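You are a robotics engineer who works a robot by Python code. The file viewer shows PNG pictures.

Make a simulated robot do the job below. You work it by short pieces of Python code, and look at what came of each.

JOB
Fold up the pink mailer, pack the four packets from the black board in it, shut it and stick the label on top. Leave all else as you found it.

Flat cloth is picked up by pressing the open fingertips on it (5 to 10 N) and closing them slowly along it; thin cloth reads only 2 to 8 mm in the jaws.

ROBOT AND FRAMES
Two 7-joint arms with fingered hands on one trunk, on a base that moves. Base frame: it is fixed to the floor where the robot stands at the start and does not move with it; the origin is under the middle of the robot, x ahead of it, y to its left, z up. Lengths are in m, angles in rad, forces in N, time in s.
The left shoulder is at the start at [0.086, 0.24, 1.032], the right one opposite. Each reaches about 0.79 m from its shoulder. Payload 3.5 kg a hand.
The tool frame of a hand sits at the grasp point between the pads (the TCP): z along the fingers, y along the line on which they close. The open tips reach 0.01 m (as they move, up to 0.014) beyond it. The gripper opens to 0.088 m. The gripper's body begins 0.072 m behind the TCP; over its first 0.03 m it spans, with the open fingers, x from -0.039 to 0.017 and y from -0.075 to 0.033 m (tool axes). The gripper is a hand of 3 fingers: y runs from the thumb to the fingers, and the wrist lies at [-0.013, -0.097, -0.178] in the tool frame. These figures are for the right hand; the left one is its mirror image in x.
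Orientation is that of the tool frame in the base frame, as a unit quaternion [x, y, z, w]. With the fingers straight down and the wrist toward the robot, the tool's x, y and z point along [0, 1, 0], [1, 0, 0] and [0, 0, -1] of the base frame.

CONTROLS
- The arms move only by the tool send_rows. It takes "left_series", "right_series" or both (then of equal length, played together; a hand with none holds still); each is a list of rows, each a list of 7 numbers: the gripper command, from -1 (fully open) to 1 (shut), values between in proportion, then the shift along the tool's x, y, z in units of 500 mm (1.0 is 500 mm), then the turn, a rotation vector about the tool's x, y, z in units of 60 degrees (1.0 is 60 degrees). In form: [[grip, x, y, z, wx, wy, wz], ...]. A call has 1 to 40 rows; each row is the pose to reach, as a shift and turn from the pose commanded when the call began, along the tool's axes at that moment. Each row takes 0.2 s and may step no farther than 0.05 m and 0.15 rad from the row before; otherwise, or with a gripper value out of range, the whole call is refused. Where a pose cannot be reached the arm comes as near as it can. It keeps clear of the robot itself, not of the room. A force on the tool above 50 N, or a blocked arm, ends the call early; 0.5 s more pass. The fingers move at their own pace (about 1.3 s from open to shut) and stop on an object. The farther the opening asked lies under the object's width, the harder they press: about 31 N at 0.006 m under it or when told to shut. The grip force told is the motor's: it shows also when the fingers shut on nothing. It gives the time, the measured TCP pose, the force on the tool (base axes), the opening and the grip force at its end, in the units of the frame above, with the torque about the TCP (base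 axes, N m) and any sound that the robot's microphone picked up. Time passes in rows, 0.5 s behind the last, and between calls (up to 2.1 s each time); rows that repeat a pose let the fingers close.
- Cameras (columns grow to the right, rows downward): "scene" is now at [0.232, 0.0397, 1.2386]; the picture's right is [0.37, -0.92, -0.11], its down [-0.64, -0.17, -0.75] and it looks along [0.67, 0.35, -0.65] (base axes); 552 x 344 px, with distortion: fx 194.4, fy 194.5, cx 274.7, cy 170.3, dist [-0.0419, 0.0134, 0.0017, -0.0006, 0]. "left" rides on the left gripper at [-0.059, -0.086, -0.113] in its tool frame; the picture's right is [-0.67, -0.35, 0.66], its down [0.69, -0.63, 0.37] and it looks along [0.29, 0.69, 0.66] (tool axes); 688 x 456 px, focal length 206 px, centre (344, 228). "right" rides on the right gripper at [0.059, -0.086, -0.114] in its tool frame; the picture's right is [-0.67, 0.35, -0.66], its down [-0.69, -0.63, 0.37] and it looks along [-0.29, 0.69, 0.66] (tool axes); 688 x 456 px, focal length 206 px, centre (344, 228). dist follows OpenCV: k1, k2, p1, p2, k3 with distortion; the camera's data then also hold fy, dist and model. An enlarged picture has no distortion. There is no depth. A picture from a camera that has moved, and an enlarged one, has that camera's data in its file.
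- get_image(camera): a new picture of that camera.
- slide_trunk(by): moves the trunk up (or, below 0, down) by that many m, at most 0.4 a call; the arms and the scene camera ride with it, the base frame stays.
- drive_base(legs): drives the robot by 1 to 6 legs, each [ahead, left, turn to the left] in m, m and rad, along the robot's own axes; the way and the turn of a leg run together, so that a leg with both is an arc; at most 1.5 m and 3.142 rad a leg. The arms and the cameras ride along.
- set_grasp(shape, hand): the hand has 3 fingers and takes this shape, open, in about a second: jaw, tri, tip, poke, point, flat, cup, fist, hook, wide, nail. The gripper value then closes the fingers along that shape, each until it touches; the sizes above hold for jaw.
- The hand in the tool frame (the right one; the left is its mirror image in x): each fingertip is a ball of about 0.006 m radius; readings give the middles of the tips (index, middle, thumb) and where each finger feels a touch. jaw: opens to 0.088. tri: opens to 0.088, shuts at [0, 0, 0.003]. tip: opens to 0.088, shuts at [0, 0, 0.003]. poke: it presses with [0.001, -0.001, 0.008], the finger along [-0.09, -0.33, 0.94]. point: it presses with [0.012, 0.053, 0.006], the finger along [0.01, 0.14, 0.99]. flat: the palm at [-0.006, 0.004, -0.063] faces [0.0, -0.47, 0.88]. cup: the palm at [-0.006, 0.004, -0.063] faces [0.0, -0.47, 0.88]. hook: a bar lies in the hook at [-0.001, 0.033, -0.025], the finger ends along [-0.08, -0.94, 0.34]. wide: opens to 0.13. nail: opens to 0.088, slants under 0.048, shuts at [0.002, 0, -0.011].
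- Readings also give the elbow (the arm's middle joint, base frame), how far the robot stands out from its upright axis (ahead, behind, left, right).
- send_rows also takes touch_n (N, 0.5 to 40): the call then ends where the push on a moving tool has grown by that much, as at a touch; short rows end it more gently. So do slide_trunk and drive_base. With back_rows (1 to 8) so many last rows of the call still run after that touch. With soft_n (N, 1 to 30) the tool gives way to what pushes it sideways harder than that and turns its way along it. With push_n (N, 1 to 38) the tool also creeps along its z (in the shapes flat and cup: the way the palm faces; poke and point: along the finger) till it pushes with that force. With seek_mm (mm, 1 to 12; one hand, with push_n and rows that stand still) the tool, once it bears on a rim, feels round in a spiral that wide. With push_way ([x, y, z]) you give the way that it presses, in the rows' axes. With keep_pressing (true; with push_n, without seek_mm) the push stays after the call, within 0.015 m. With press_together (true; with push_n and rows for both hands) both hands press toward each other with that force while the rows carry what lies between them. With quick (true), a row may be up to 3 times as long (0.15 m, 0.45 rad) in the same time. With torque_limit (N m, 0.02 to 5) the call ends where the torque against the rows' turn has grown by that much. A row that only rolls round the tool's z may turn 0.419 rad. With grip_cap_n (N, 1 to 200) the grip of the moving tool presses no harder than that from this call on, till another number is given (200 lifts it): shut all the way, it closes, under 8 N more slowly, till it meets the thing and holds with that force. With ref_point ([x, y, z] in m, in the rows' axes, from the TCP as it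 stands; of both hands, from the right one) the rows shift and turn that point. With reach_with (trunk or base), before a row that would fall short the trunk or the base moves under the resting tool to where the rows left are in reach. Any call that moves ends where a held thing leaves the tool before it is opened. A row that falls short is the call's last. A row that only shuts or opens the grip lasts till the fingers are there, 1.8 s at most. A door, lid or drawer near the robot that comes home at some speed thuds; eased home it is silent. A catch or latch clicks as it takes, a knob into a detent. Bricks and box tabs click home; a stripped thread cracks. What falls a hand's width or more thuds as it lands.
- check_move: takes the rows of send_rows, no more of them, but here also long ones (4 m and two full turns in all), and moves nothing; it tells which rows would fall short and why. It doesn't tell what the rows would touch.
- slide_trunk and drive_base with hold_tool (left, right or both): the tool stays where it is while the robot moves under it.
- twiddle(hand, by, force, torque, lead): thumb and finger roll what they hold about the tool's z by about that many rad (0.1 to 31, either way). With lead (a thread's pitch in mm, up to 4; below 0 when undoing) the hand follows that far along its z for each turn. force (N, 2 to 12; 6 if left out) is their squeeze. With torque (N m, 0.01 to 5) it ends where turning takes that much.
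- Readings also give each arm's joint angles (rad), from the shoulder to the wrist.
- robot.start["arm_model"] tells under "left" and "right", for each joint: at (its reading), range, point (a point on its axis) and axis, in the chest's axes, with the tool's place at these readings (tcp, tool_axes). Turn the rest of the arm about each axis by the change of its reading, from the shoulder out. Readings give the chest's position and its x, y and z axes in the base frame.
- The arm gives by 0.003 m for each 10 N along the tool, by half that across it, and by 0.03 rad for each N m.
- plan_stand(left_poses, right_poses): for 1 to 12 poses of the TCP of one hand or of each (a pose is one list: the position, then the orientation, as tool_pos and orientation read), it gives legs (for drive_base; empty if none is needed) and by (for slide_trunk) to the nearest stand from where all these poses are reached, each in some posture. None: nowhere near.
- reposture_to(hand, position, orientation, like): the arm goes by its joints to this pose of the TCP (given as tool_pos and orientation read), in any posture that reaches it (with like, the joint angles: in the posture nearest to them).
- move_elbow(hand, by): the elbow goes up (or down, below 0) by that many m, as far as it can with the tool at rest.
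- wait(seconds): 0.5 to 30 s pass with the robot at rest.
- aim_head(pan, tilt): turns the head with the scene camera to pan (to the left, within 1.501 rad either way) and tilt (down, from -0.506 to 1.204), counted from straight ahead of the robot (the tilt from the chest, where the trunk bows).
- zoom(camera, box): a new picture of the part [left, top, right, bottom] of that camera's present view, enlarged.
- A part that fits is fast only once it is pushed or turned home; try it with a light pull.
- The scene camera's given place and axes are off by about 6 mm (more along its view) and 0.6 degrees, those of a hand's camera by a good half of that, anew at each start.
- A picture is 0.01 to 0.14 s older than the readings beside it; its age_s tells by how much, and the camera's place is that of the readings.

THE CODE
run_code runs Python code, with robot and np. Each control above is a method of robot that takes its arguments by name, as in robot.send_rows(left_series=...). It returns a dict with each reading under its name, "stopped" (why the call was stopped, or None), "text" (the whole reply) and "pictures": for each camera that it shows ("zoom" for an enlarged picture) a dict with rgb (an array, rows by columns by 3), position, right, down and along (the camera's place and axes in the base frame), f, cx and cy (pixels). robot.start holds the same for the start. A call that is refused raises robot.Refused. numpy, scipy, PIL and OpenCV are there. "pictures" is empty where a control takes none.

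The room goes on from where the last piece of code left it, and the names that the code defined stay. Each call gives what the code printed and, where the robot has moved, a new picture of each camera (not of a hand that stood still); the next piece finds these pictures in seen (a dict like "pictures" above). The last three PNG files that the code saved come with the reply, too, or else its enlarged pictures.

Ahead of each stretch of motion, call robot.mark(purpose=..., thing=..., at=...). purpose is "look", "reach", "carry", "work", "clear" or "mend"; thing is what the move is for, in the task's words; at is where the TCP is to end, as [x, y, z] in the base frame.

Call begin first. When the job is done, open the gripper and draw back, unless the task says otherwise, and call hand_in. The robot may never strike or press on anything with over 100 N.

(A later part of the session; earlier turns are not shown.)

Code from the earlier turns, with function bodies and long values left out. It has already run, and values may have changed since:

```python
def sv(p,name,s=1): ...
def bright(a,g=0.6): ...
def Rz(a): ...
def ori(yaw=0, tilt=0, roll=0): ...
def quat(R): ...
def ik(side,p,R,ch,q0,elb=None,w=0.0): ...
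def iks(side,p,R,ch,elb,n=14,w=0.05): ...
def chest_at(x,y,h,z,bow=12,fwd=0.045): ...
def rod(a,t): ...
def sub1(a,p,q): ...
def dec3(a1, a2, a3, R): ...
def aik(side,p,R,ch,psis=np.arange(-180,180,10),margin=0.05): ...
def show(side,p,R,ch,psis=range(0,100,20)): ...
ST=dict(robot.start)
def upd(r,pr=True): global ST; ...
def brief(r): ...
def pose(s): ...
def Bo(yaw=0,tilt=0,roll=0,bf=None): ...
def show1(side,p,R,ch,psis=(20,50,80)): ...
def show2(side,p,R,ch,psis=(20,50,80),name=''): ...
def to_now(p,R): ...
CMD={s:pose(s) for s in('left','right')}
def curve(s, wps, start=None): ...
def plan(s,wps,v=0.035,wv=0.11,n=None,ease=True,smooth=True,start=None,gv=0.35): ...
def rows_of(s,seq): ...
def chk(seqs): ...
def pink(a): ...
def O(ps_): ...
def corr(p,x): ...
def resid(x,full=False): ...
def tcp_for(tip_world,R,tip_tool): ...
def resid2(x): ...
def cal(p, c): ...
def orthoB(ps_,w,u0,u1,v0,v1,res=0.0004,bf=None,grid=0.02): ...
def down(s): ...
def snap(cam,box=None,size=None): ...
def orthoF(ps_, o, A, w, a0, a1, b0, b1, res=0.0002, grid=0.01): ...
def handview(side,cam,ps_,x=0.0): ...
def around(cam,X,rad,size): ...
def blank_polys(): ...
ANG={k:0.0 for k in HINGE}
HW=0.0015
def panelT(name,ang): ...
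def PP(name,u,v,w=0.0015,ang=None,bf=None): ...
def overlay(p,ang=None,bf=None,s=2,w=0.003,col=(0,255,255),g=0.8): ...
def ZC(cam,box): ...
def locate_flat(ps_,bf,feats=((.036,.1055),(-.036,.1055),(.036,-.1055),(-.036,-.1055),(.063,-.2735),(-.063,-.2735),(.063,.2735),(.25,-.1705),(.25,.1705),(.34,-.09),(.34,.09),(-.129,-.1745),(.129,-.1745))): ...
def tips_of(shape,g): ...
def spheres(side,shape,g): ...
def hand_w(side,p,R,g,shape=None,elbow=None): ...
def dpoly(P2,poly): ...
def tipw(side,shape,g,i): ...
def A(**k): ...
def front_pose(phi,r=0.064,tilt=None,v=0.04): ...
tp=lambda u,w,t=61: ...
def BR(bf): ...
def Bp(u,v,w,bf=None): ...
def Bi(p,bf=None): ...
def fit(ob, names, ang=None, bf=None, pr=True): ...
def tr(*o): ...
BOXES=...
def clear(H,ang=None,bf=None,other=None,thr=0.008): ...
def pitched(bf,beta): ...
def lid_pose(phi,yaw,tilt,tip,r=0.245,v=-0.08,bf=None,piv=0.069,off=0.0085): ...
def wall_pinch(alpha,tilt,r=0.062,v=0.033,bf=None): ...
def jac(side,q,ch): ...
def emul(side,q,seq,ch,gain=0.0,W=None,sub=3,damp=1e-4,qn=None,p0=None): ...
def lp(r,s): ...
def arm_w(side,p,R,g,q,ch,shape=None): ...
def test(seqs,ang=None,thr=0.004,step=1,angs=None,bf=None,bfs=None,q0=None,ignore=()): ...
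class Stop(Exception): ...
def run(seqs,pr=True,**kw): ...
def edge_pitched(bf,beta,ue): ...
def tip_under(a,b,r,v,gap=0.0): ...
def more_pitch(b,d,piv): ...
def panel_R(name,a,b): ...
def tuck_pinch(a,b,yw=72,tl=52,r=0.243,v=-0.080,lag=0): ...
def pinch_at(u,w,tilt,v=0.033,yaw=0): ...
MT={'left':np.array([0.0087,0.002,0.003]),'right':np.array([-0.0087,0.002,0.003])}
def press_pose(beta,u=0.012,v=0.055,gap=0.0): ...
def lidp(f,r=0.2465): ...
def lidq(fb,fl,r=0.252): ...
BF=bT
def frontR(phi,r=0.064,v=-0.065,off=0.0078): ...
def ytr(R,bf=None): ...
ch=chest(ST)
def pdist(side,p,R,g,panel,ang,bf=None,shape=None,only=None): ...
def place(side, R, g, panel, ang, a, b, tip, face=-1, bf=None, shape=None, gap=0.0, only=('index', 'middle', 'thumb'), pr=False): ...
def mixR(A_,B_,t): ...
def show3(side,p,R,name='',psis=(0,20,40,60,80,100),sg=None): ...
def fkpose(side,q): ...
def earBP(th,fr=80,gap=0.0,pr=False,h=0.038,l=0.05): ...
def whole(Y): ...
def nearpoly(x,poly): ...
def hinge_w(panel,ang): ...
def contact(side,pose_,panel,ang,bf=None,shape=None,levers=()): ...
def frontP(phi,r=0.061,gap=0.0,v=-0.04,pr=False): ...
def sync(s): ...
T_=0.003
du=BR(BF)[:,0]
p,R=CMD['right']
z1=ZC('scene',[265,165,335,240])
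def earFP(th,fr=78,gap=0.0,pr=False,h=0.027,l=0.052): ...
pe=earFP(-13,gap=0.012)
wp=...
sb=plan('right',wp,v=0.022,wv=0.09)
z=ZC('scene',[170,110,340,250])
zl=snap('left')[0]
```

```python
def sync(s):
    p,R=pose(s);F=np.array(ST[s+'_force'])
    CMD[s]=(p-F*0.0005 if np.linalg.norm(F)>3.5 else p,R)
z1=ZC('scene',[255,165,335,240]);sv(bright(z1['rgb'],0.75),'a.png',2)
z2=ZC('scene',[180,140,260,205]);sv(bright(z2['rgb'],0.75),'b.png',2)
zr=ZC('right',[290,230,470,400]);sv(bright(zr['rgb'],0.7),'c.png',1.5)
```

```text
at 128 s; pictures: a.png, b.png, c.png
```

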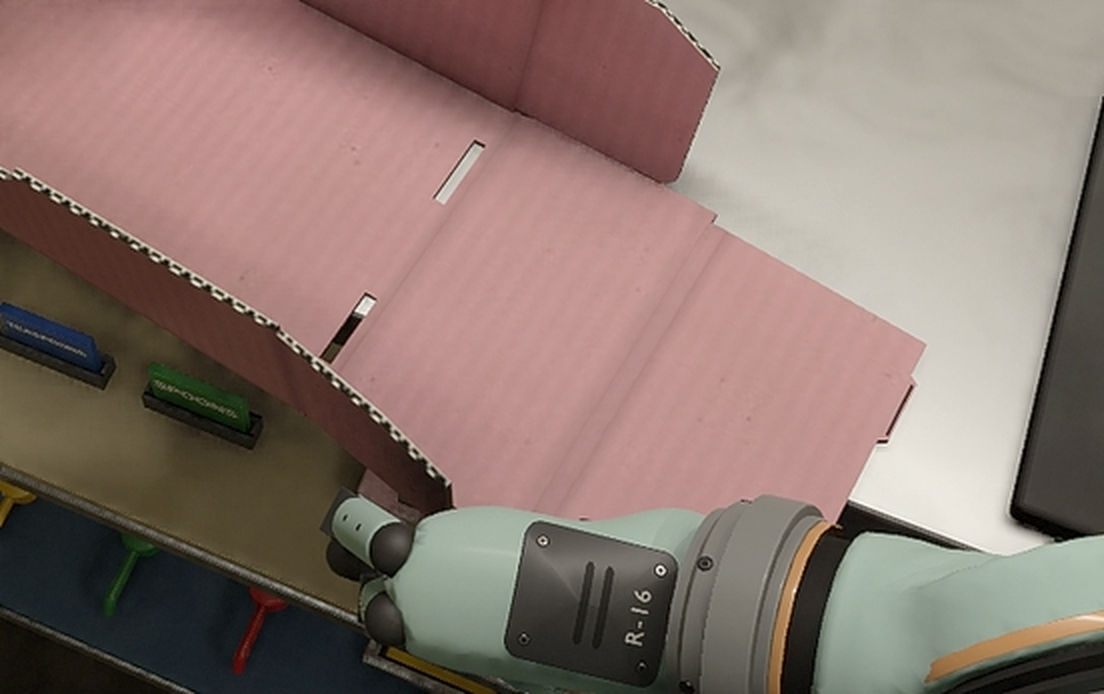

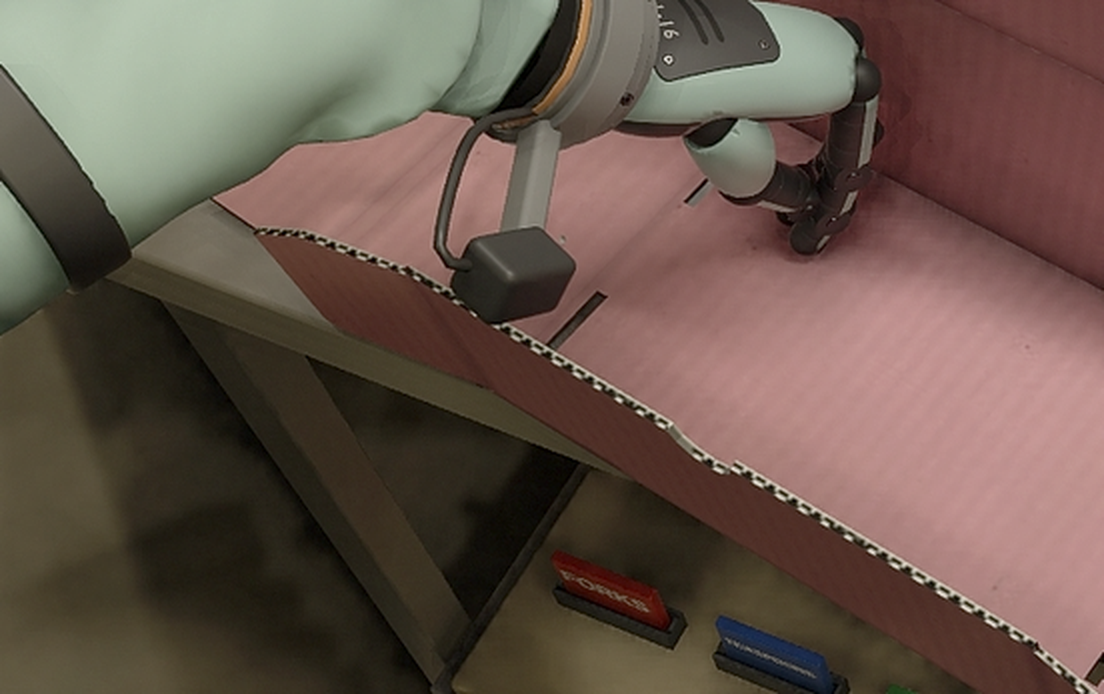

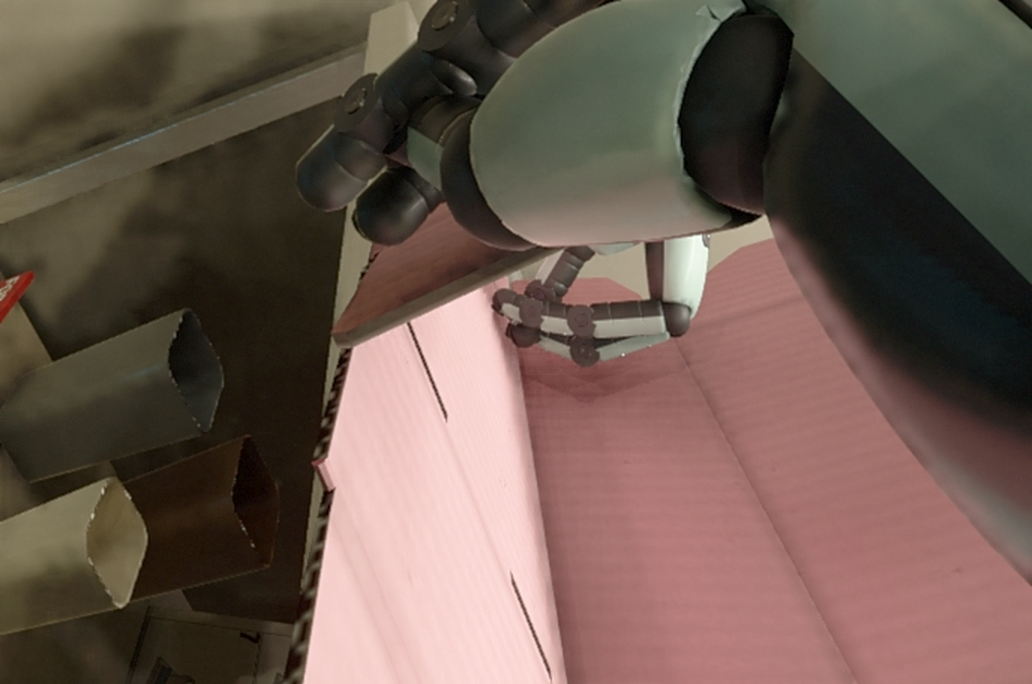

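```python
ob=[(z1,2,'inR',0.0635,-0.2735,T_,926,344),(z1,2,'outR',0.0705,-0.191,T_,716,216),(z1,2,'front',-0.147,-0.1095,HW,276,325),(z1,2,'earFR',-0.129,-0.1745,HW,447,484),(z1,2,'earBR',0.129,-0.1745,T_,717,69),
(z1,2,'base',0.069,-0.112,T_,513,113),(z2,2,'front',-0.147,0.0115,HW,672,426),(z2,2,'front',-0.147,-0.0115,HW,734,464),(z2,2,'front',-0.147,-0.1095,HW,1035,644),(z2,2,'earFL',-0.129,0.1745,HW,256,232),(z2,2,'earFL',-0.075,0.1745,0,338,331)]
an,bf=fit(ob,['x','y','yaw','front','earFR','earFL','back'],ANG)
BF.update(bf);ANG.update(an)
fr=ANG['front']
ths=[-5,15,35,55,75,95,115,135,150,158]
frs=np.interp(ths,[-5,15,55,95,135,158],[fr,fr+5,fr+4,fr,fr-5,fr-7])
se=[earFP(t,fr=f) for t,f in zip(ths,frs)]
for t,f,s in zip(ths,frs,se): print(t,round(f),Bi(s[0]).round(3),contact('right',s,'earFR',A(front=f,earFR=t),levers=['earFR','front']))
print(Bi(CMD['right'][0]).round(3))
Q=test({'right':se},angs=[A(front=f,earFR=t) for t,f in zip(ths,frs)],thr=0.008)
```

```text
{'front': 83.9, 'earFR': -8.3, 'earFL': -9.7, 'back': 78.9} {'c': array([0.601, 0.343, 0.8  ]), 'yaw': np.float64(-4.8006)} res mm [0.6 1.3 0.6 0.4 0.3 2.1 0.2 0.8 0.1 0.5 4.9]
-5 84 [-0.089 -0.167  0.026] middle2[6] at [-0.098 -0.158] N [ 0.99 -0.09  0.11] levers [0.049, 0.029]
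15 89 [-0.07  -0.167  0.028] middle2[6] at [-0.098 -0.158] N [0.97 0.26 0.02] levers [0.049, 0.028]
35 88 [-0.054 -0.163  0.029] middle2[6] at [-0.098 -0.158] N [0.82 0.57 0.02] levers [0.049, 0.024]
55 88 [-0.04  -0.152  0.03 ] middle2[6] at [-0.099 -0.159] N [0.57 0.82 0.02] levers [0.05, 0.017]
75 86 [-0.031 -0.138  0.032] middle2[6] at [-0.099 -0.16 ] N [0.26 0.97 0.02] levers [0.051, 0.008]
95 84 [-0.027 -0.121  0.034] middle2[6] at [-0.099 -0.161] N [-0.09  1.   -0.01] levers [0.052, -0.003]
115 81 [-0.029 -0.104  0.037] index2[6] at [-0.101 -0.149] N [-0.42  0.91 -0.06] levers [0.039, -0.014]
135 79 [-0.035 -0.089  0.038] index2[6] at [-0.102 -0.151] N [-0.69  0.71 -0.14] levers [0.042, -0.024]
150 78 [-0.042 -0.079  0.038] index2[6] at [-0.103 -0.154] N [-0.85  0.5  -0.19] levers [0.044, -0.03]
158 77 [-0.047 -0.074  0.037] index2[6] at [-0.103 -0.155] N [-0.9   0.37 -0.21] levers [0.046, -0.032]
[-0.106 -0.162  0.018]
near: {'r:middle1-earFR': (1, 3), 'r:middle2-earFR': (0, 0), 'r:thumb2-earFR': (1, 0), 'r:index2-earFR': (0, 6), 'r:forearm-dispenser': (7, 5), 'r:index1-earFR': (6, 6)}
  right n 10 end q [ 0.95  0.76 -1.47  1.75  0.84  0.29  0.06] elbow [ 0.64 -0.17  1.02] limit margin 0.28 j 4 max dq 0.18 elb zmin 0.95
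at 128 s; pictures: none, as the robot has not moved
```

```python
def earFP(th,fr=78,gap=0.0,pr=False,h=0.027,l=0.052):
    R=Bo(np.interp(th,[0,60,150],[104,95,102]),np.interp(th,[0,60,110,150],[30,38,42,44]),np.interp(th,[0,60,150],[-20,-6,5]))
    return place('right',R,1,'earFR',A(front=fr,earFR=th),-0.069-h,-0.1095-l,MT['right'],gap=gap,pr=pr)
def earBP(th,bk=78,gap=0.0,pr=False,h=0.027,l=0.052):
    R=Bo(np.interp(th,[-8,40,100,150],[62,66,72,72]),np.interp(th,[-8,40,100,150],[32,38,43,44]),np.interp(th,[-8,40,150],[12,5,-5]))
    return place('right',R,1,'earBR',A(back=bk,earBR=th),0.069+h,-0.1095-l,[0.005,0.002,0.003],gap=gap,pr=pr)
ths=[-5,15,35,55,75,95,115,135,152];frs=np.interp(ths,[-5,15,55,95,135,158],[fr,fr+4,fr+3,fr,fr-5,fr-7])
se=[earFP(t,fr=f) for t,f in zip(ths,frs)]
s1=plan('right',se,v=0.016,wv=0.08);s1+=[s1[-1]]
Q1=test({'right':s1},thr=0.008,ignore=('earFR',))
pb=earBP(-8,gap=0.009)
wp=[earFP(120,fr=81,gap=0.001),earFP(85,fr=fr,gap=0.004),(Bp(0.01,-0.175,0.035),mixR(se[4][1],pb[1],0.5),1),(Bp(0.075,-0.204,0.032),mixR(se[4][1],pb[1],0.88),1),(Bp(0.108,-0.192,0.027),pb[1],1),(pb[0]+[0,0,0.003],pb[1],1)]
s2=plan('right',wp,v=0.026,wv=0.09,start=s1[-1][:2])
Q2=test({'right':s2},A(earFR=85),q0={'right':Q1['right'][-1]},thr=0.01)
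print(Bi(pb[0]).round(3),contact('right',pb,'earBR',ANG,levers=['earBR','back']))
tb=[-5,15,35,55,75,95,115,135,152];bks=np.interp(tb,[-5,15,55,95,135,158],[78,84,83,78,73,71])
s3=[earBP(t,bk=b) for t,b in zip(tb,bks)]
Q3=test({'right':s3},angs=[A(earFR=85,back=b,earBR=t) for t,b in zip(tb,bks)],q0={'right':Q2['right'][-1]},thr=0.01)
```

```text
near: {'r:forearm-dispenser': (10, 10)}
  right n 13 end q [ 0.72  0.74 -1.21  1.82  0.85  0.06  0.03] elbow [ 0.61 -0.2   0.98] limit margin 0.27 j 4 max dq 0.1 elb zmin 0.93
near: {'r:index1-earFR': (-7, 1), 'r:thumb1-earFR': (-1, 0), 'r:thumb2-earFR': (-8, 0), 'r:palm-earFR': (9, 0), 'r:forearm-dispenser': (6, 10), 'r:index2-earFR': (-2, 1), 'r:middle1-earFR': (1, 1), 'r:middle2-earFR': (2, 2), 'r:wrist-dispenser': (5, 10), 'r:thumb2-earBR': (9, 12)}
  right n 13 end q [ 0.19  0.5  -0.41  1.9   0.67 -0.61  0.36] elbow [ 0.48 -0.24  0.9 ] limit margin 0.4 j 4 max dq 0.15 elb zmin 0.9
[ 0.112 -0.162  0.021] thumb2[2] at [ 0.103 -0.174] N [-0.8   0.58  0.16] levers [0.047, 0.027]
near: {'r:index1-earBR': (0, 0), 'r:index2-earBR': (0, 2), 'r:thumb2-earBR': (0, 0), 'r:middle1-earBR': (6, 5), 'r:middle2-earBR': (0, 6)}
  right n 9 end q [ 0.22  0.29 -0.57  1.85  0.32 -0.4   0.1 ] elbow [ 0.46 -0.18  0.87] limit margin 0.47 j 4 max dq 0.08 elb zmin 0.87
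at 128 s; pictures: none, as the robot has not moved
```

```python
def boxd(H):
    n,P,r=H;o={}
    for k,(c,y,h) in BOXES.items(): o[k]=int(1000*(np.linalg.norm(np.maximum(np.abs((P-c)@Rz(y))-h,0),axis=1)-r).min())
    return o
print(BOXES)
q=Q1['right'][-1]
for o in[(62,32,12),(50,32,12),(50,22,12),(58,20,12),(45,25,15),(40,30,15),(55,15,8)]:
    R=Bo(*o);pp=place('right',R,1,'earBR',ANG,0.069+0.027,-0.1095-0.052,[0.005,0.002,0.003],gap=0.008)
    out=(Bp(0.095,-0.2,0.03),R,1)
    s=plan('right',[earFP(85,fr=fr,gap=0.004),out,pp],start=s1[-1][:2]);Qe=emul('right',q,s,ch)
    B=[boxd(arm_w('right',*x,qq,ch)) for x,qq in zip(s,Qe)]
    print(o,Bi(pp[0]).round(3),{k:min(b[k] for b in B) for k in B[0]},clear(hand_w('right',*pp),A(earFR=85),thr=0.015),Qe[-1].round(2))
    pc=place('right',R,1,'earBR',ANG,0.069+0.027,-0.1095-0.052,[0.005,0.002,0.003]);print('      ',contact('right',pc,'earBR',ANG,levers=['earBR','back']))
```

```text
{'dispenser': (array([ 0.712, -0.125,  0.848]), -6.5, array([0.06 , 0.055, 0.04 ])), 'label': (array([ 0.709, -0.156,  0.888]), -5, array([0.038, 0.058, 0.002])), 'board': (array([ 0.79 , -0.18 ,  0.813]), 5, array([0.18 , 0.215, 0.013])), 'card': (array([ 1.03, -0.16,  0.95]), 5, array([0.07, 0.22, 0.16]))}
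(62, 32, 12) [ 0.11  -0.163  0.022] {'dispenser': 9, 'label': 23, 'board': 24, 'card': 237} {'index1-earBR': 12, 'thumb1-earBR': 12, 'thumb2-earBR': 8, 'middle2-table': 15, 'thumb2-table': 10} [ 0.19  0.51 -0.42  1.9   0.66 -0.6   0.37]
       thumb2[4] at [ 0.097 -0.174] N [-0.91  0.39  0.18] levers [0.056, 0.026]
(50, 32, 12) [ 0.118 -0.162  0.02 ] {'dispenser': 9, 'label': 23, 'board': 26, 'card': 235} {'thumb1-earBR': 8, 'thumb2-earBR': 8, 'middle2-table': 13, 'thumb2-table': 8} [ 0.09  0.21 -0.27  1.93  0.41 -0.73  0.39]
       thumb2[3] at [ 0.099 -0.174] N [-0.79  0.59  0.16] levers [0.046, 0.024]
(50, 22, 12) [ 0.119 -0.162  0.021] {'dispenser': 9, 'label': 23, 'board': 26, 'card': 229} {'thumb1-earBR': 8, 'thumb2-earBR': 8, 'middle2-table': 12, 'thumb2-table': 9} [ 0.21  0.34 -0.34  1.94  0.53 -1.    0.62]
       thumb2[2] at [ 0.107 -0.174] N [-0.47  0.88  0.09] levers [0.023, 0.018]
(58, 20, 12) [ 0.113 -0.162  0.022] {'dispenser': 9, 'label': 23, 'board': 26, 'card': 232} {'thumb1-earBR': 9, 'thumb2-earBR': 8, 'middle2-table': 13, 'thumb2-table': 11} [ 0.31  0.54 -0.45  1.93  0.72 -0.94  0.63]
       thumb2[3] at [ 0.105 -0.174] N [-0.72  0.68  0.14] levers [0.041, 0.026]
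(45, 25, 15) [ 0.122 -0.161  0.019] {'dispenser': 9, 'label': 23, 'board': 26, 'card': 226} {'thumb1-earBR': 8, 'thumb2-earBR': 8, 'index2-table': 15, 'middle2-table': 11, 'thumb2-table': 8} [ 0.14  0.2  -0.26  1.94  0.42 -0.93  0.57]
       thumb2[2] at [ 0.105 -0.174] N [-0.59  0.8   0.12] levers [0.031, 0.022]
(40, 30, 15) [ 0.13  -0.16   0.018] {'dispenser': 9, 'label': 23, 'board': 26, 'card': 224} {'thumb1-earBR': 8, 'thumb2-earBR': 10, 'index2-table': 14, 'middle2-table': 10, 'thumb2-table': 6} [ 0.07  0.01 -0.17  1.91  0.26 -0.8   0.44]
       thumb2[1] at [ 0.105 -0.174] N [-0.37  0.93  0.07] levers [0.016, 0.014]
(55, 15, 8) [ 0.121 -0.161  0.021] {'dispenser': 9, 'label': 23, 'board': 26, 'card': 228} {'thumb1-earBR': 8, 'thumb2-earBR': 10, 'index2-table': 15, 'middle2-table': 12, 'thumb2-table': 10} [ 0.36  0.5  -0.45  1.91  0.7  -1.13  0.7 ]
       thumb2[2] at [ 0.111 -0.174] N [-0.6   0.79  0.12] levers [0.032, 0.026]
at 128 s; pictures: none, as the robot has not moved
```

```python
def earBP(th,bk=78,gap=0.0,pr=False,h=0.028,l=0.052):
    R=Bo(np.interp(th,[-8,40,100,150],[63,67,74,74]),np.interp(th,[-8,40,100,150],[29,36,42,44]),np.interp(th,[-8,40,150],[12,5,-5]))
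    return place('right',R,1,'earBR',A(back=bk,earBR=th),0.069+h,-0.1095-l,[0.005,0.002,0.003],gap=gap,pr=pr)
pb=earBP(-8,gap=0.008)
wp=[earFP(120,fr=81,gap=0.001),earFP(85,fr=fr,gap=0.004),(Bp(0.005,-0.168,0.036),Bo(74,33,5),1),(Bp(0.07,-0.198,0.034),Bo(58,26,10),1),(Bp(0.106,-0.19,0.029),Bo(58,26,12),1),(pb[0]+[0,0,0.002],pb[1],1)]
s2=plan('right',wp,v=0.024,wv=0.09,start=s1[-1][:2])
Q2=test({'right':s2},A(earFR=85),q0={'right':Q1['right'][-1]},thr=0.01)
print([boxd(arm_w('right',*x,qq,ch))['dispenser'] for x,qq in zip(s1+s2,np.vstack([Q1['right'],Q2['right']]))])
robot.mark(purpose='work',thing='right front ear of the pink mailer',at=s1[-1][0].tolist())
r=run({'right':s1})
z=ZC('scene',[230,130,340,240]);sv(overlay(z,A(front=78,earFR=152),BF,2),'a.png')
zl=snap('left')[0];sv(overlay(zl,A(front=78,earFR=152),BF,2),'c.png',1)
```

```text
near: {'r:index1-earFR': (-6, 1), 'r:thumb1-earFR': (-2, 0), 'r:thumb2-earFR': (-7, 0), 'r:palm-earFR': (9, 0), 'r:forearm-dispenser': (9, 0), 'r:index2-earFR': (0, 1), 'r:middle1-earFR': (0, 2), 'r:middle2-earFR': (0, 2), 'r:index1-earBR': (5, 11), 'r:index2-earBR': (4, 11), 'r:thumb2-earBR': (8, 14)}
  right n 15 end q [ 0.22  0.51 -0.4   1.91  0.75 -0.7   0.35] elbow [ 0.49 -0.24  0.9 ] limit margin 0.34 j 4 max dq 0.15 elb zmin 0.89
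[75, 80, 69, 61, 55, 48, 32, 20, 12, 10, 9, 9, 9, 8, 10, 21, 38, 58, 68, 74, 78, 74, 65, 56, 43, 23, 12, 9]
t 131.1 stopped: None
  left [0.6418, 0.401, 0.8086] F [3.7, -2.8, 17.3] M [-0.03, 0.09, 0.0] w 0.0001 31.4 elb [0.2717, 0.5148, 1.0077] q [0.85, 0.72, -0.84, 1.47, 1.49, -1.0, -0.06]
  right [0.5526, 0.2676, 0.8386] F [0.8, 0.3, 0.2] M [0.01, 0.0, 0.03] w 0.0001 11.3 elb [0.6113, -0.1979, 0.9799] q [0.72, 0.74, -1.22, 1.83, 0.83, 0.07, 0.04]
  | left_still pressing with: 18
  | left_touch: [[-0.003, -0.0051, 0.0033], -, -]
  | right joints allow a turn about the tool's z of: [0.873, -3.142]
  | stops so far: 1
at 132 s; pictures: scene, right, a.png, c.png
```

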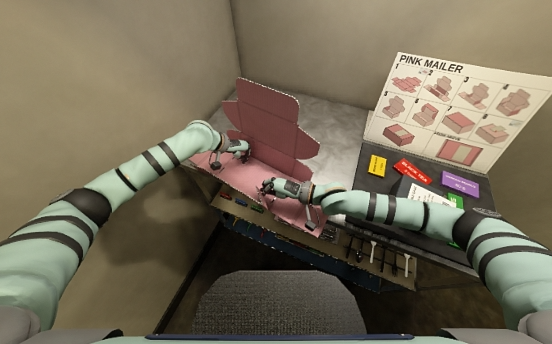

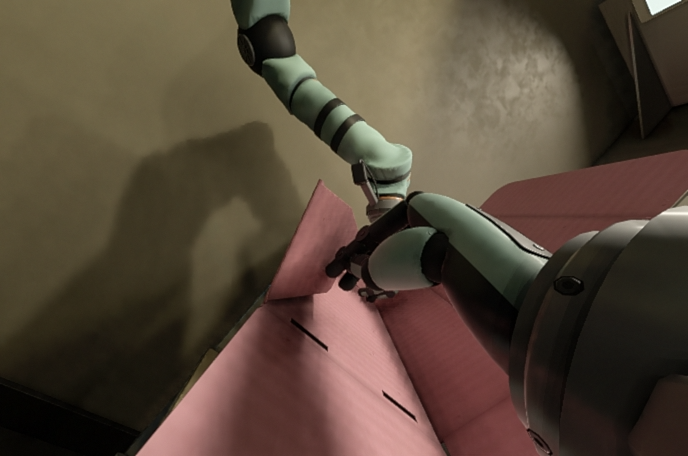

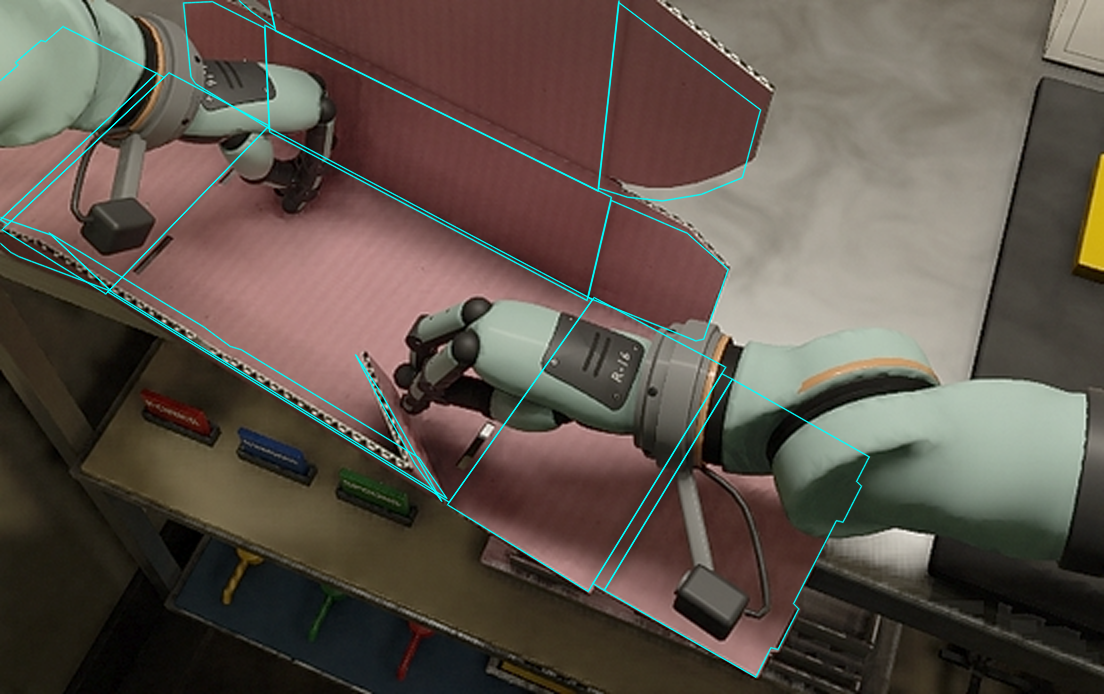

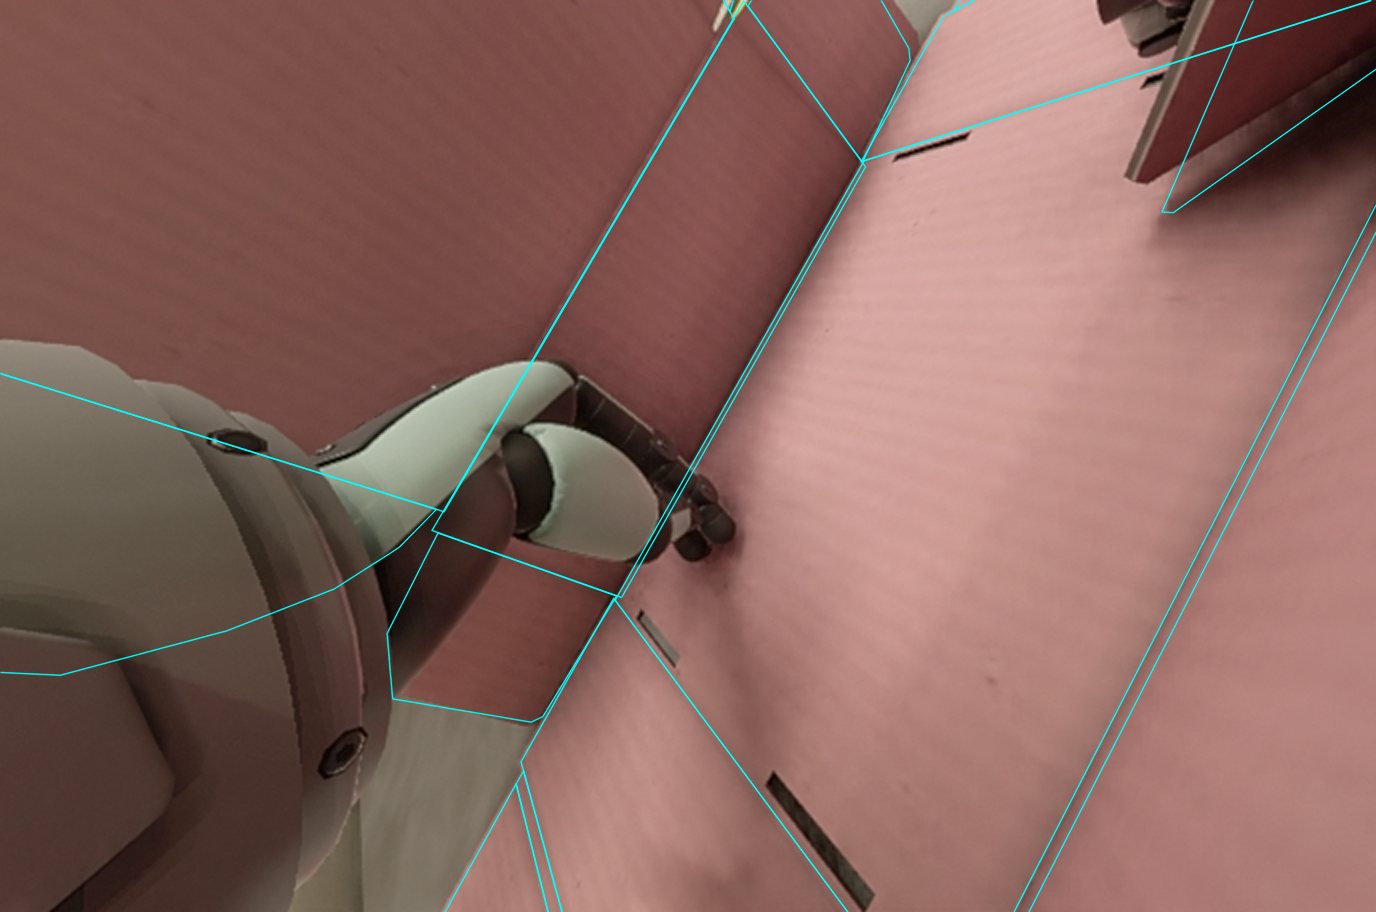

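```python
an,_=fit([(z,2,'earFR',-0.129,-0.1745,HW,365,354),(z,2,'front',-0.147,-0.1095,HW,405,466),(zl,2,'earFR',-0.075,-0.1745,0,1127,176)],['front','earFR'],A(front=72,earFR=145))
ANG.update(back=75.8)
pb=earBP(-8,bk=76,gap=0.008)
wp=[earFP(120,fr=79,gap=0.001),earFP(82,fr=fr,gap=0.004),(Bp(0.005,-0.17,0.036),Bo(74,33,5),1),(Bp(0.07,-0.202,0.034),Bo(58,26,10),1),(Bp(0.108,-0.194,0.029),Bo(58,26,12),1),(pb[0]+[0,0,0.002],pb[1],1)]
s2=plan('right',wp,v=0.024,wv=0.09)
Q2=test({'right':s2},A(earFR=82),thr=0.008,ignore=('earFR',))
robot.mark(purpose='reach',thing='right back ear of the pink mailer',at=pb[0].tolist())
r=run({'right':s2})
z=ZC('scene',[230,130,340,240]);sv(overlay(z,A(earFR=80),BF,2),'a.png')
zl=snap('left')[0];sv(overlay(zl,A(earFR=80),BF,2),'c.png',1)
```

```text
{'front': 72.3, 'earFR': 145.1} {'c': array([0.601, 0.343, 0.8  ]), 'yaw': np.float64(-4.8006)} res mm [0.4 4.3 0.8]
near: {'r:forearm-dispenser': (10, 0), 'r:index2-earBR': (7, 12), 'r:thumb2-earBR': (7, 15)}
  right n 16 end q [ 0.21  0.52 -0.41  1.92  0.73 -0.7   0.37] elbow [ 0.49 -0.24  0.9 ] limit margin 0.32 j 4 max dq 0.13 elb zmin 0.89
t 136.0 stopped: None
  left [0.6418, 0.401, 0.8085] F [3.8, -1.3, 17.6] M [-0.03, 0.1, -0.01] w 0.0001 31.3 elb [0.2741, 0.5131, 1.011] q [0.85, 0.72, -0.84, 1.47, 1.49, -1.0, -0.06]
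  right [0.6985, 0.1713, 0.824] F [-0.3, 0.8, 0.5] M [0.0, 0.0, 0.0] w 0.0001 31.1 elb [0.4869, -0.2362, 0.8979] q [0.21, 0.52, -0.4, 1.92, 0.75, -0.69, 0.34]
  | left_still pressing with: 18
  | left_touch: [[-0.0024, -0.0046, 0.0021], -, -]
  | right joints allow a turn about the tool's z of: [0.698, -0.349]
  | stops so far: 1
at 137 s; pictures: scene, right, a.png, c.png
```

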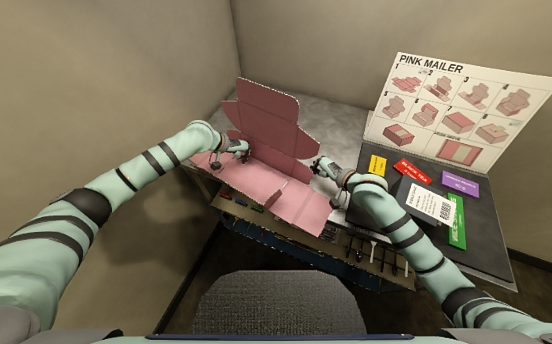

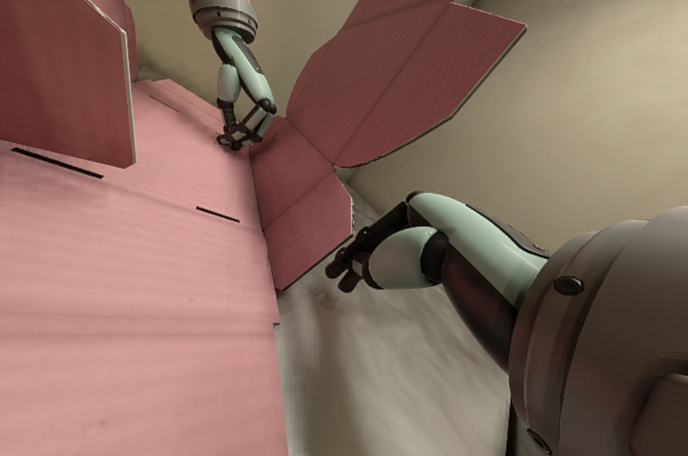

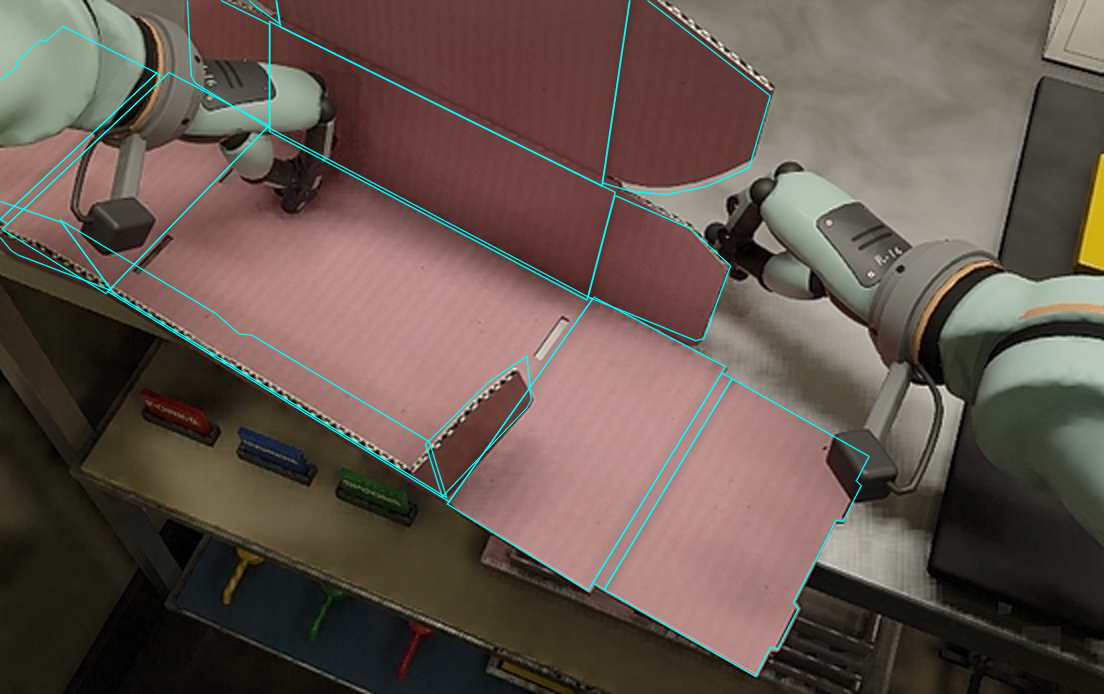

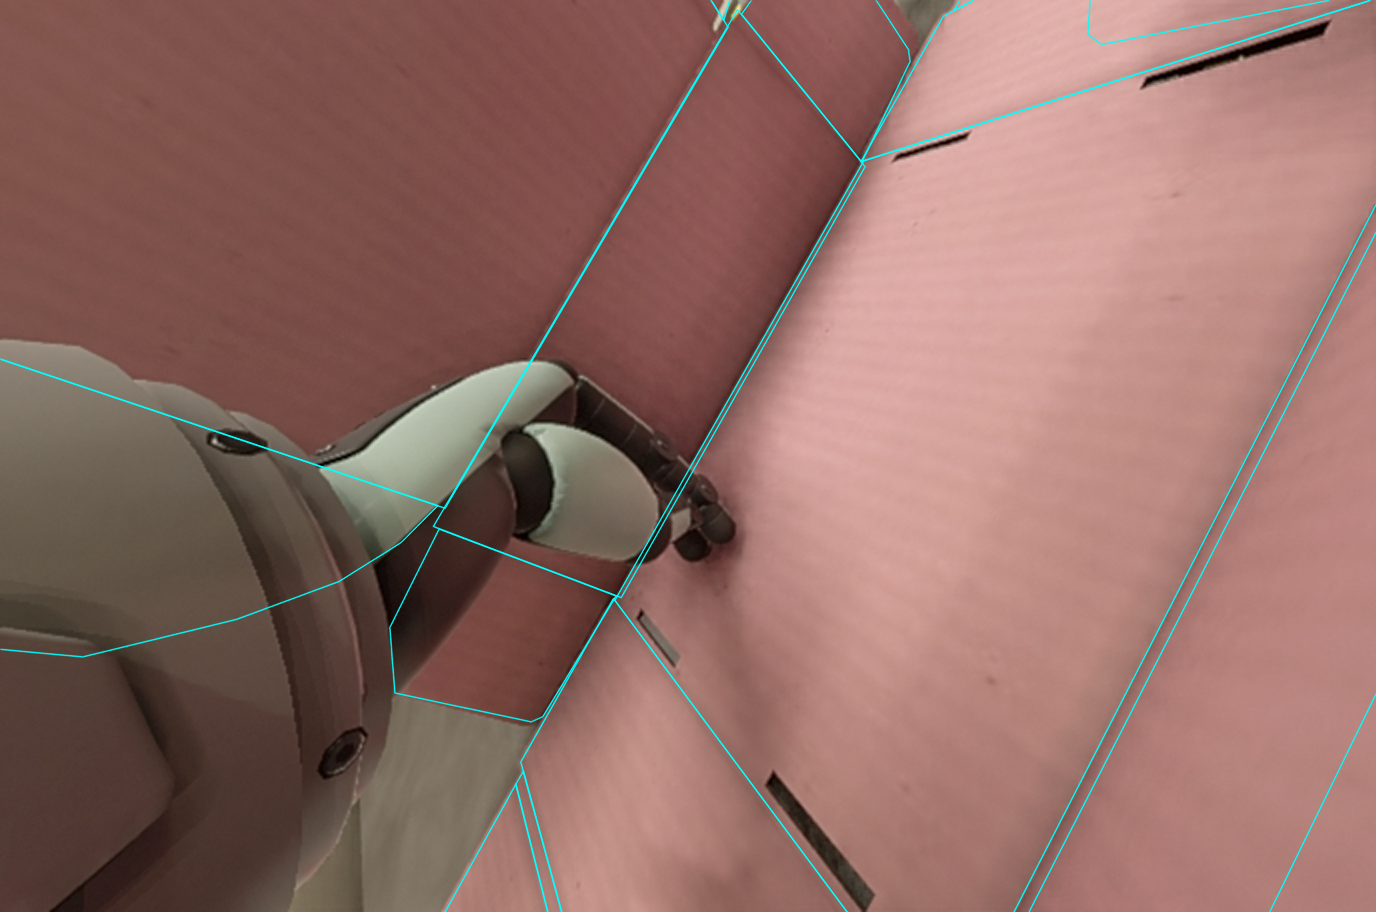

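```python
z1=ZC('scene',[245,160,315,225]);sv(bright(z1['rgb'],0.75),'a.png',2)
zr=snap('right')[0];sv(overlay(zr,A(front=73,earFR=78),BF,2),'b.png',1)
z3=ZC('scene',[215,70,335,175]);sv(overlay(z3,ANG,BF,2),'c.png',1)
```

```text
at 139 s; pictures: a.png, b.png, c.png
```

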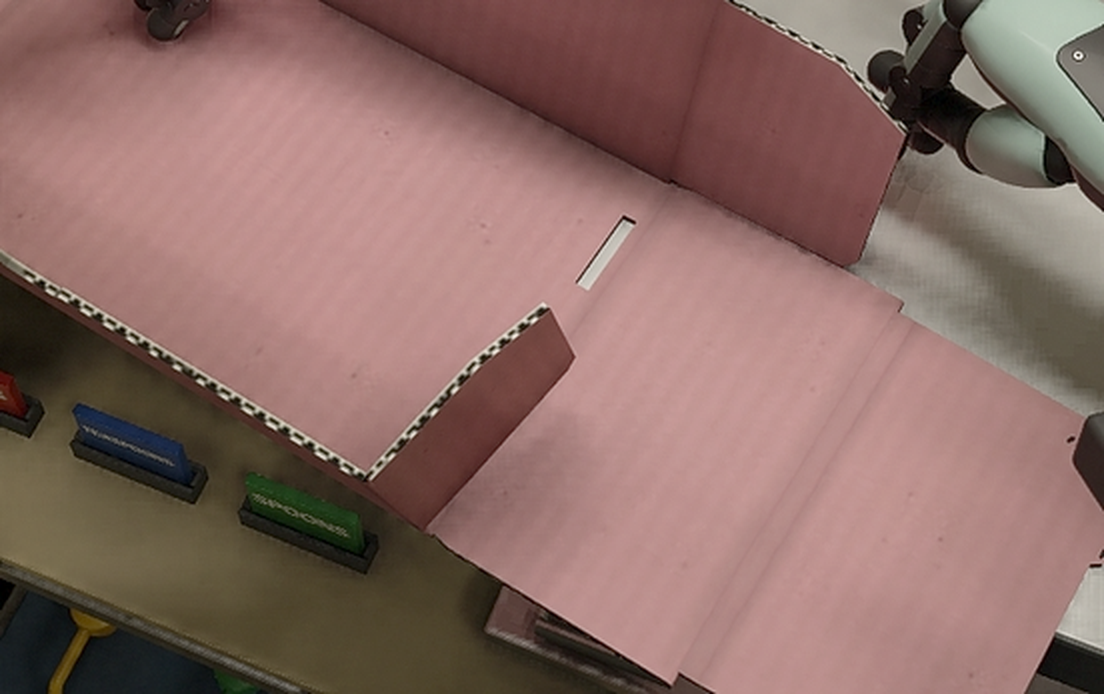

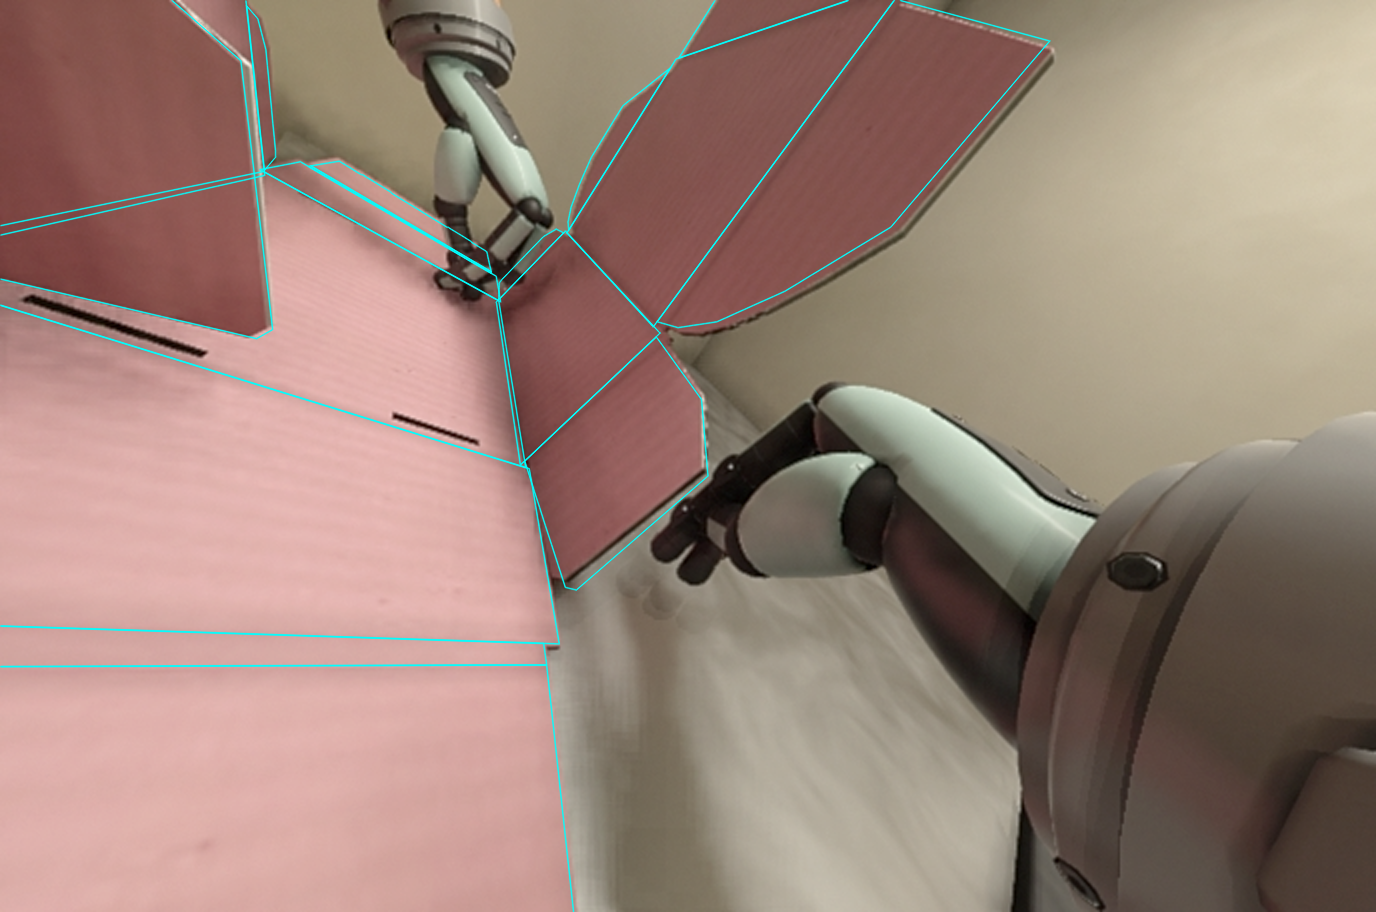

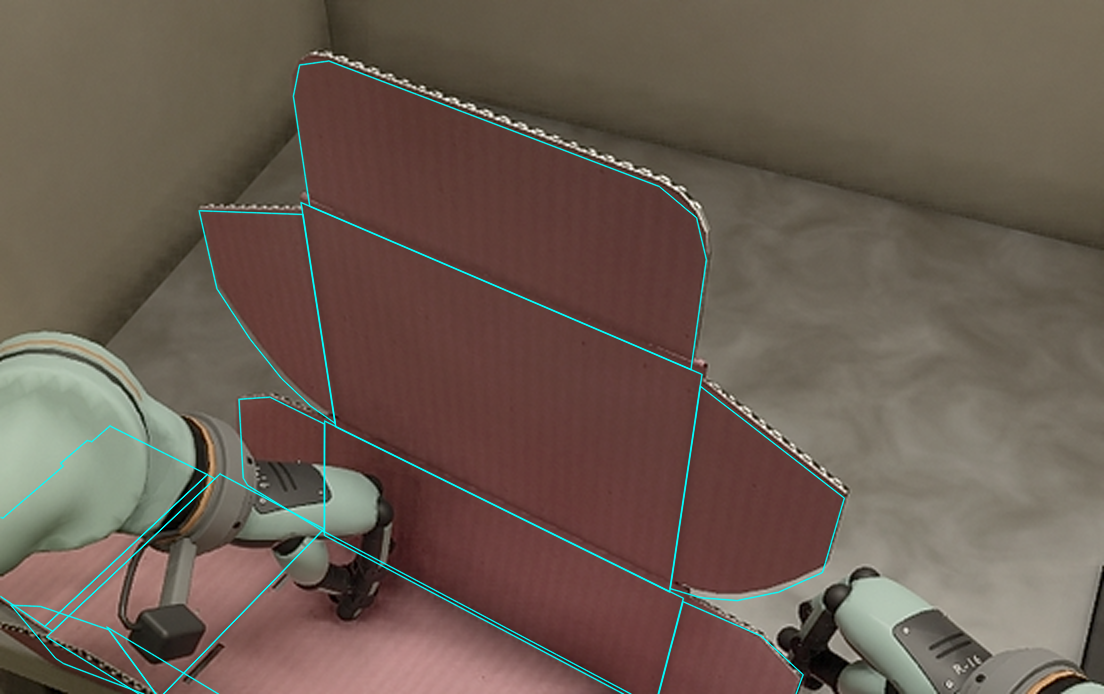

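```python
an,_=fit([(z1,2,'earFR',-0.129,-0.1745,HW,546,307),(z1,2,'front',-0.147,-0.1095,HW,366,476),(z1,2,'earFR',-0.075,-0.1745,0,574,357),(zr,2,'earFR',-0.075,-0.1745,0,266,328),(zr,2,'earFR',-0.129,-0.1745,0,243,66)],['front','earFR'],A(front=73,earFR=78))
ANG.update(an)
tb=[-5,15,35,55,75,95,115,135,152];bks=np.interp(tb,[-5,15,55,95,135,158],[76,81,81,77,70,67])
s3=plan('right',[earBP(t,bk=b) for t,b in zip(tb,bks)],v=0.016,wv=0.08);s3+=[s3[-1]]
Q3=test({'right':s3},A(back=76),thr=0.008,ignore=('earBR',))
def FT(side,g):
    I,M,T=tips_of('jaw',g);x=(I+M)/2
    return x*[-1,1,1] if side=='left' else x
def sideP(o,tot,g,tilt,r,u=-0.01,yaw=90,gap=0.0,base=None):
    an=dict(base or ANG);an.update(outR=o,stripR=tot/2,inR=tot/2)
    return place('right',Bo(yaw,tilt,0),g,'inR',an,u,-0.197-r,FT('right',g),gap=gap,only=('index','middle')),an
B0=A(back=66,earBR=78)
KS=[(0,0,0.2,62,0.066,-0.04,82),(8,10,0.2,62,0.066,-0.04,82),(20,10,0.2,60,0.066,-0.035,83),(35,10,0.1,56,0.066,-0.03,85),(50,10,0,52,0.066,-0.024,86),(65,10,-0.1,48,0.065,-0.018,88),(80,10,-0.3,45,0.064,-0.012,89),(91,15,-0.5,42,0.062,-0.008,90),(93,35,-0.8,40,0.06,-0.005,90),(94,55,-0.9,36,0.058,-0.003,90),(94,75,-0.8,32,0.056,0,90),(92,95,-0.6,28,0.054,0,90)]
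SP=[sideP(*k,base=B0) for k in KS]
for k,(s,an) in zip(KS,SP): print(k[:2],Bi(s[0]).round(3),contact('right',s,'inR',an,levers=['outR','inR']),{a:b for a,b in clear(hand_w('right',*s),an,thr=0.008).items() if not(a.endswith('inR') and a[0] in 'im')})
```

```text
{'front': 73.8, 'earFR': 79.2} {'c': array([0.601, 0.343, 0.8  ]), 'yaw': np.float64(-4.8006)} res mm [0.5 0.8 0.4 2.6 0.6]
near: {'r:forearm-dispenser': (13, 0)}
  right n 13 end q [ 0.25  0.34 -0.58  1.86  0.41 -0.4   0.06] elbow [ 0.47 -0.19  0.88] limit margin 0.44 j 4 max dq 0.06 elb zmin 0.88
(0, 0) [-0.044 -0.276 -0.052] middle1[6] at [-0.035 -0.276] N [0.   0.81 0.58] levers [0.096, 0.046] {}
(8, 10) [-0.044 -0.278 -0.005] index2[2] at [-0.047 -0.276] N [0.4  0.59 0.71] levers [0.134, 0.068] {}
(20, 10) [-0.039 -0.271  0.031] index2[2] at [-0.045 -0.276] N [0.   0.92 0.4 ] levers [0.123, 0.064] {}
(35, 10) [-0.033 -0.253  0.069] index2[3] at [-0.039 -0.276] N [0.   0.85 0.52] levers [0.156, 0.077] {}
(50, 10) [-0.027 -0.225  0.1  ] index2[4] at [-0.032 -0.274] N [0.   0.87 0.5 ] levers [0.16, 0.077] {}
(65, 10) [-0.021 -0.194  0.119] middle2[6] at [-0.011 -0.262] N [0.   0.97 0.26] levers [0.149, 0.065] {}
(80, 10) [-0.014 -0.16   0.127] middle2[6] at [-0.005 -0.261] N [0. 1. 0.] levers [0.148, 0.064] {}
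(91, 15) [-0.01  -0.13   0.124] middle2[6] at [-0.001 -0.259] N [ 0.    0.96 -0.28] levers [0.144, 0.062] {}
(93, 35) [-0.007 -0.111  0.111] middle2[6] at [ 0.002 -0.257] N [ 0.    0.79 -0.62] levers [0.131, 0.06] {}
(94, 55) [-0.005 -0.097  0.096] middle2[6] at [ 0.004 -0.255] N [ 0.    0.52 -0.86] levers [0.109, 0.058] {}
(94, 75) [-0.002 -0.089  0.081] middle2[6] at [ 0.007 -0.254] N [ 0.    0.19 -0.98] levers [0.082, 0.057] {}
(92, 95) [-0.002 -0.088  0.068] index2[6] at [-0.007 -0.251] N [ 0.   -0.12 -0.99] levers [0.051, 0.054] {'thumb2-outR': 6, 'thumb2-earFR': 6}
at 139 s; pictures: none, as the robot has not moved
```

```python
robot.mark(purpose='work',thing='right back ear of the pink mailer',at=s3[-1][0].tolist())
r=run({'right':s3})
z=ZC('scene',[230,120,340,230]);sv(overlay(z,A(back=67,earBR=148),BF,2),'a.png')
zl=snap('left')[0];sv(overlay(zl,A(back=67,earBR=148),BF,2),'c.png',1)
```

```text
t 142.1 stopped: None
  left [0.6416, 0.4011, 0.8085] F [3.7, -2.6, 16.8] M [-0.01, 0.06, 0.04] w 0.0001 31.0 elb [0.2741, 0.5131, 1.011] q [0.85, 0.72, -0.84, 1.47, 1.49, -1.0, -0.06]
  right [0.6406, 0.2617, 0.8428] F [-1.3, -0.1, 0.6] M [0.04, -0.04, -0.03] w 0.0001 11.5 elb [0.4712, -0.1839, 0.8803] q [0.25, 0.34, -0.58, 1.86, 0.4, -0.4, 0.06]
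  | left_still pressing with: 18
  | left_touch: [[-0.0028, -0.005, 0.0017], -, -]
  | right joints allow a turn about the tool's z of: [0.524, -2.967]
  | stops so far: 1
at 143 s; pictures: scene, right, a.png, c.png
```

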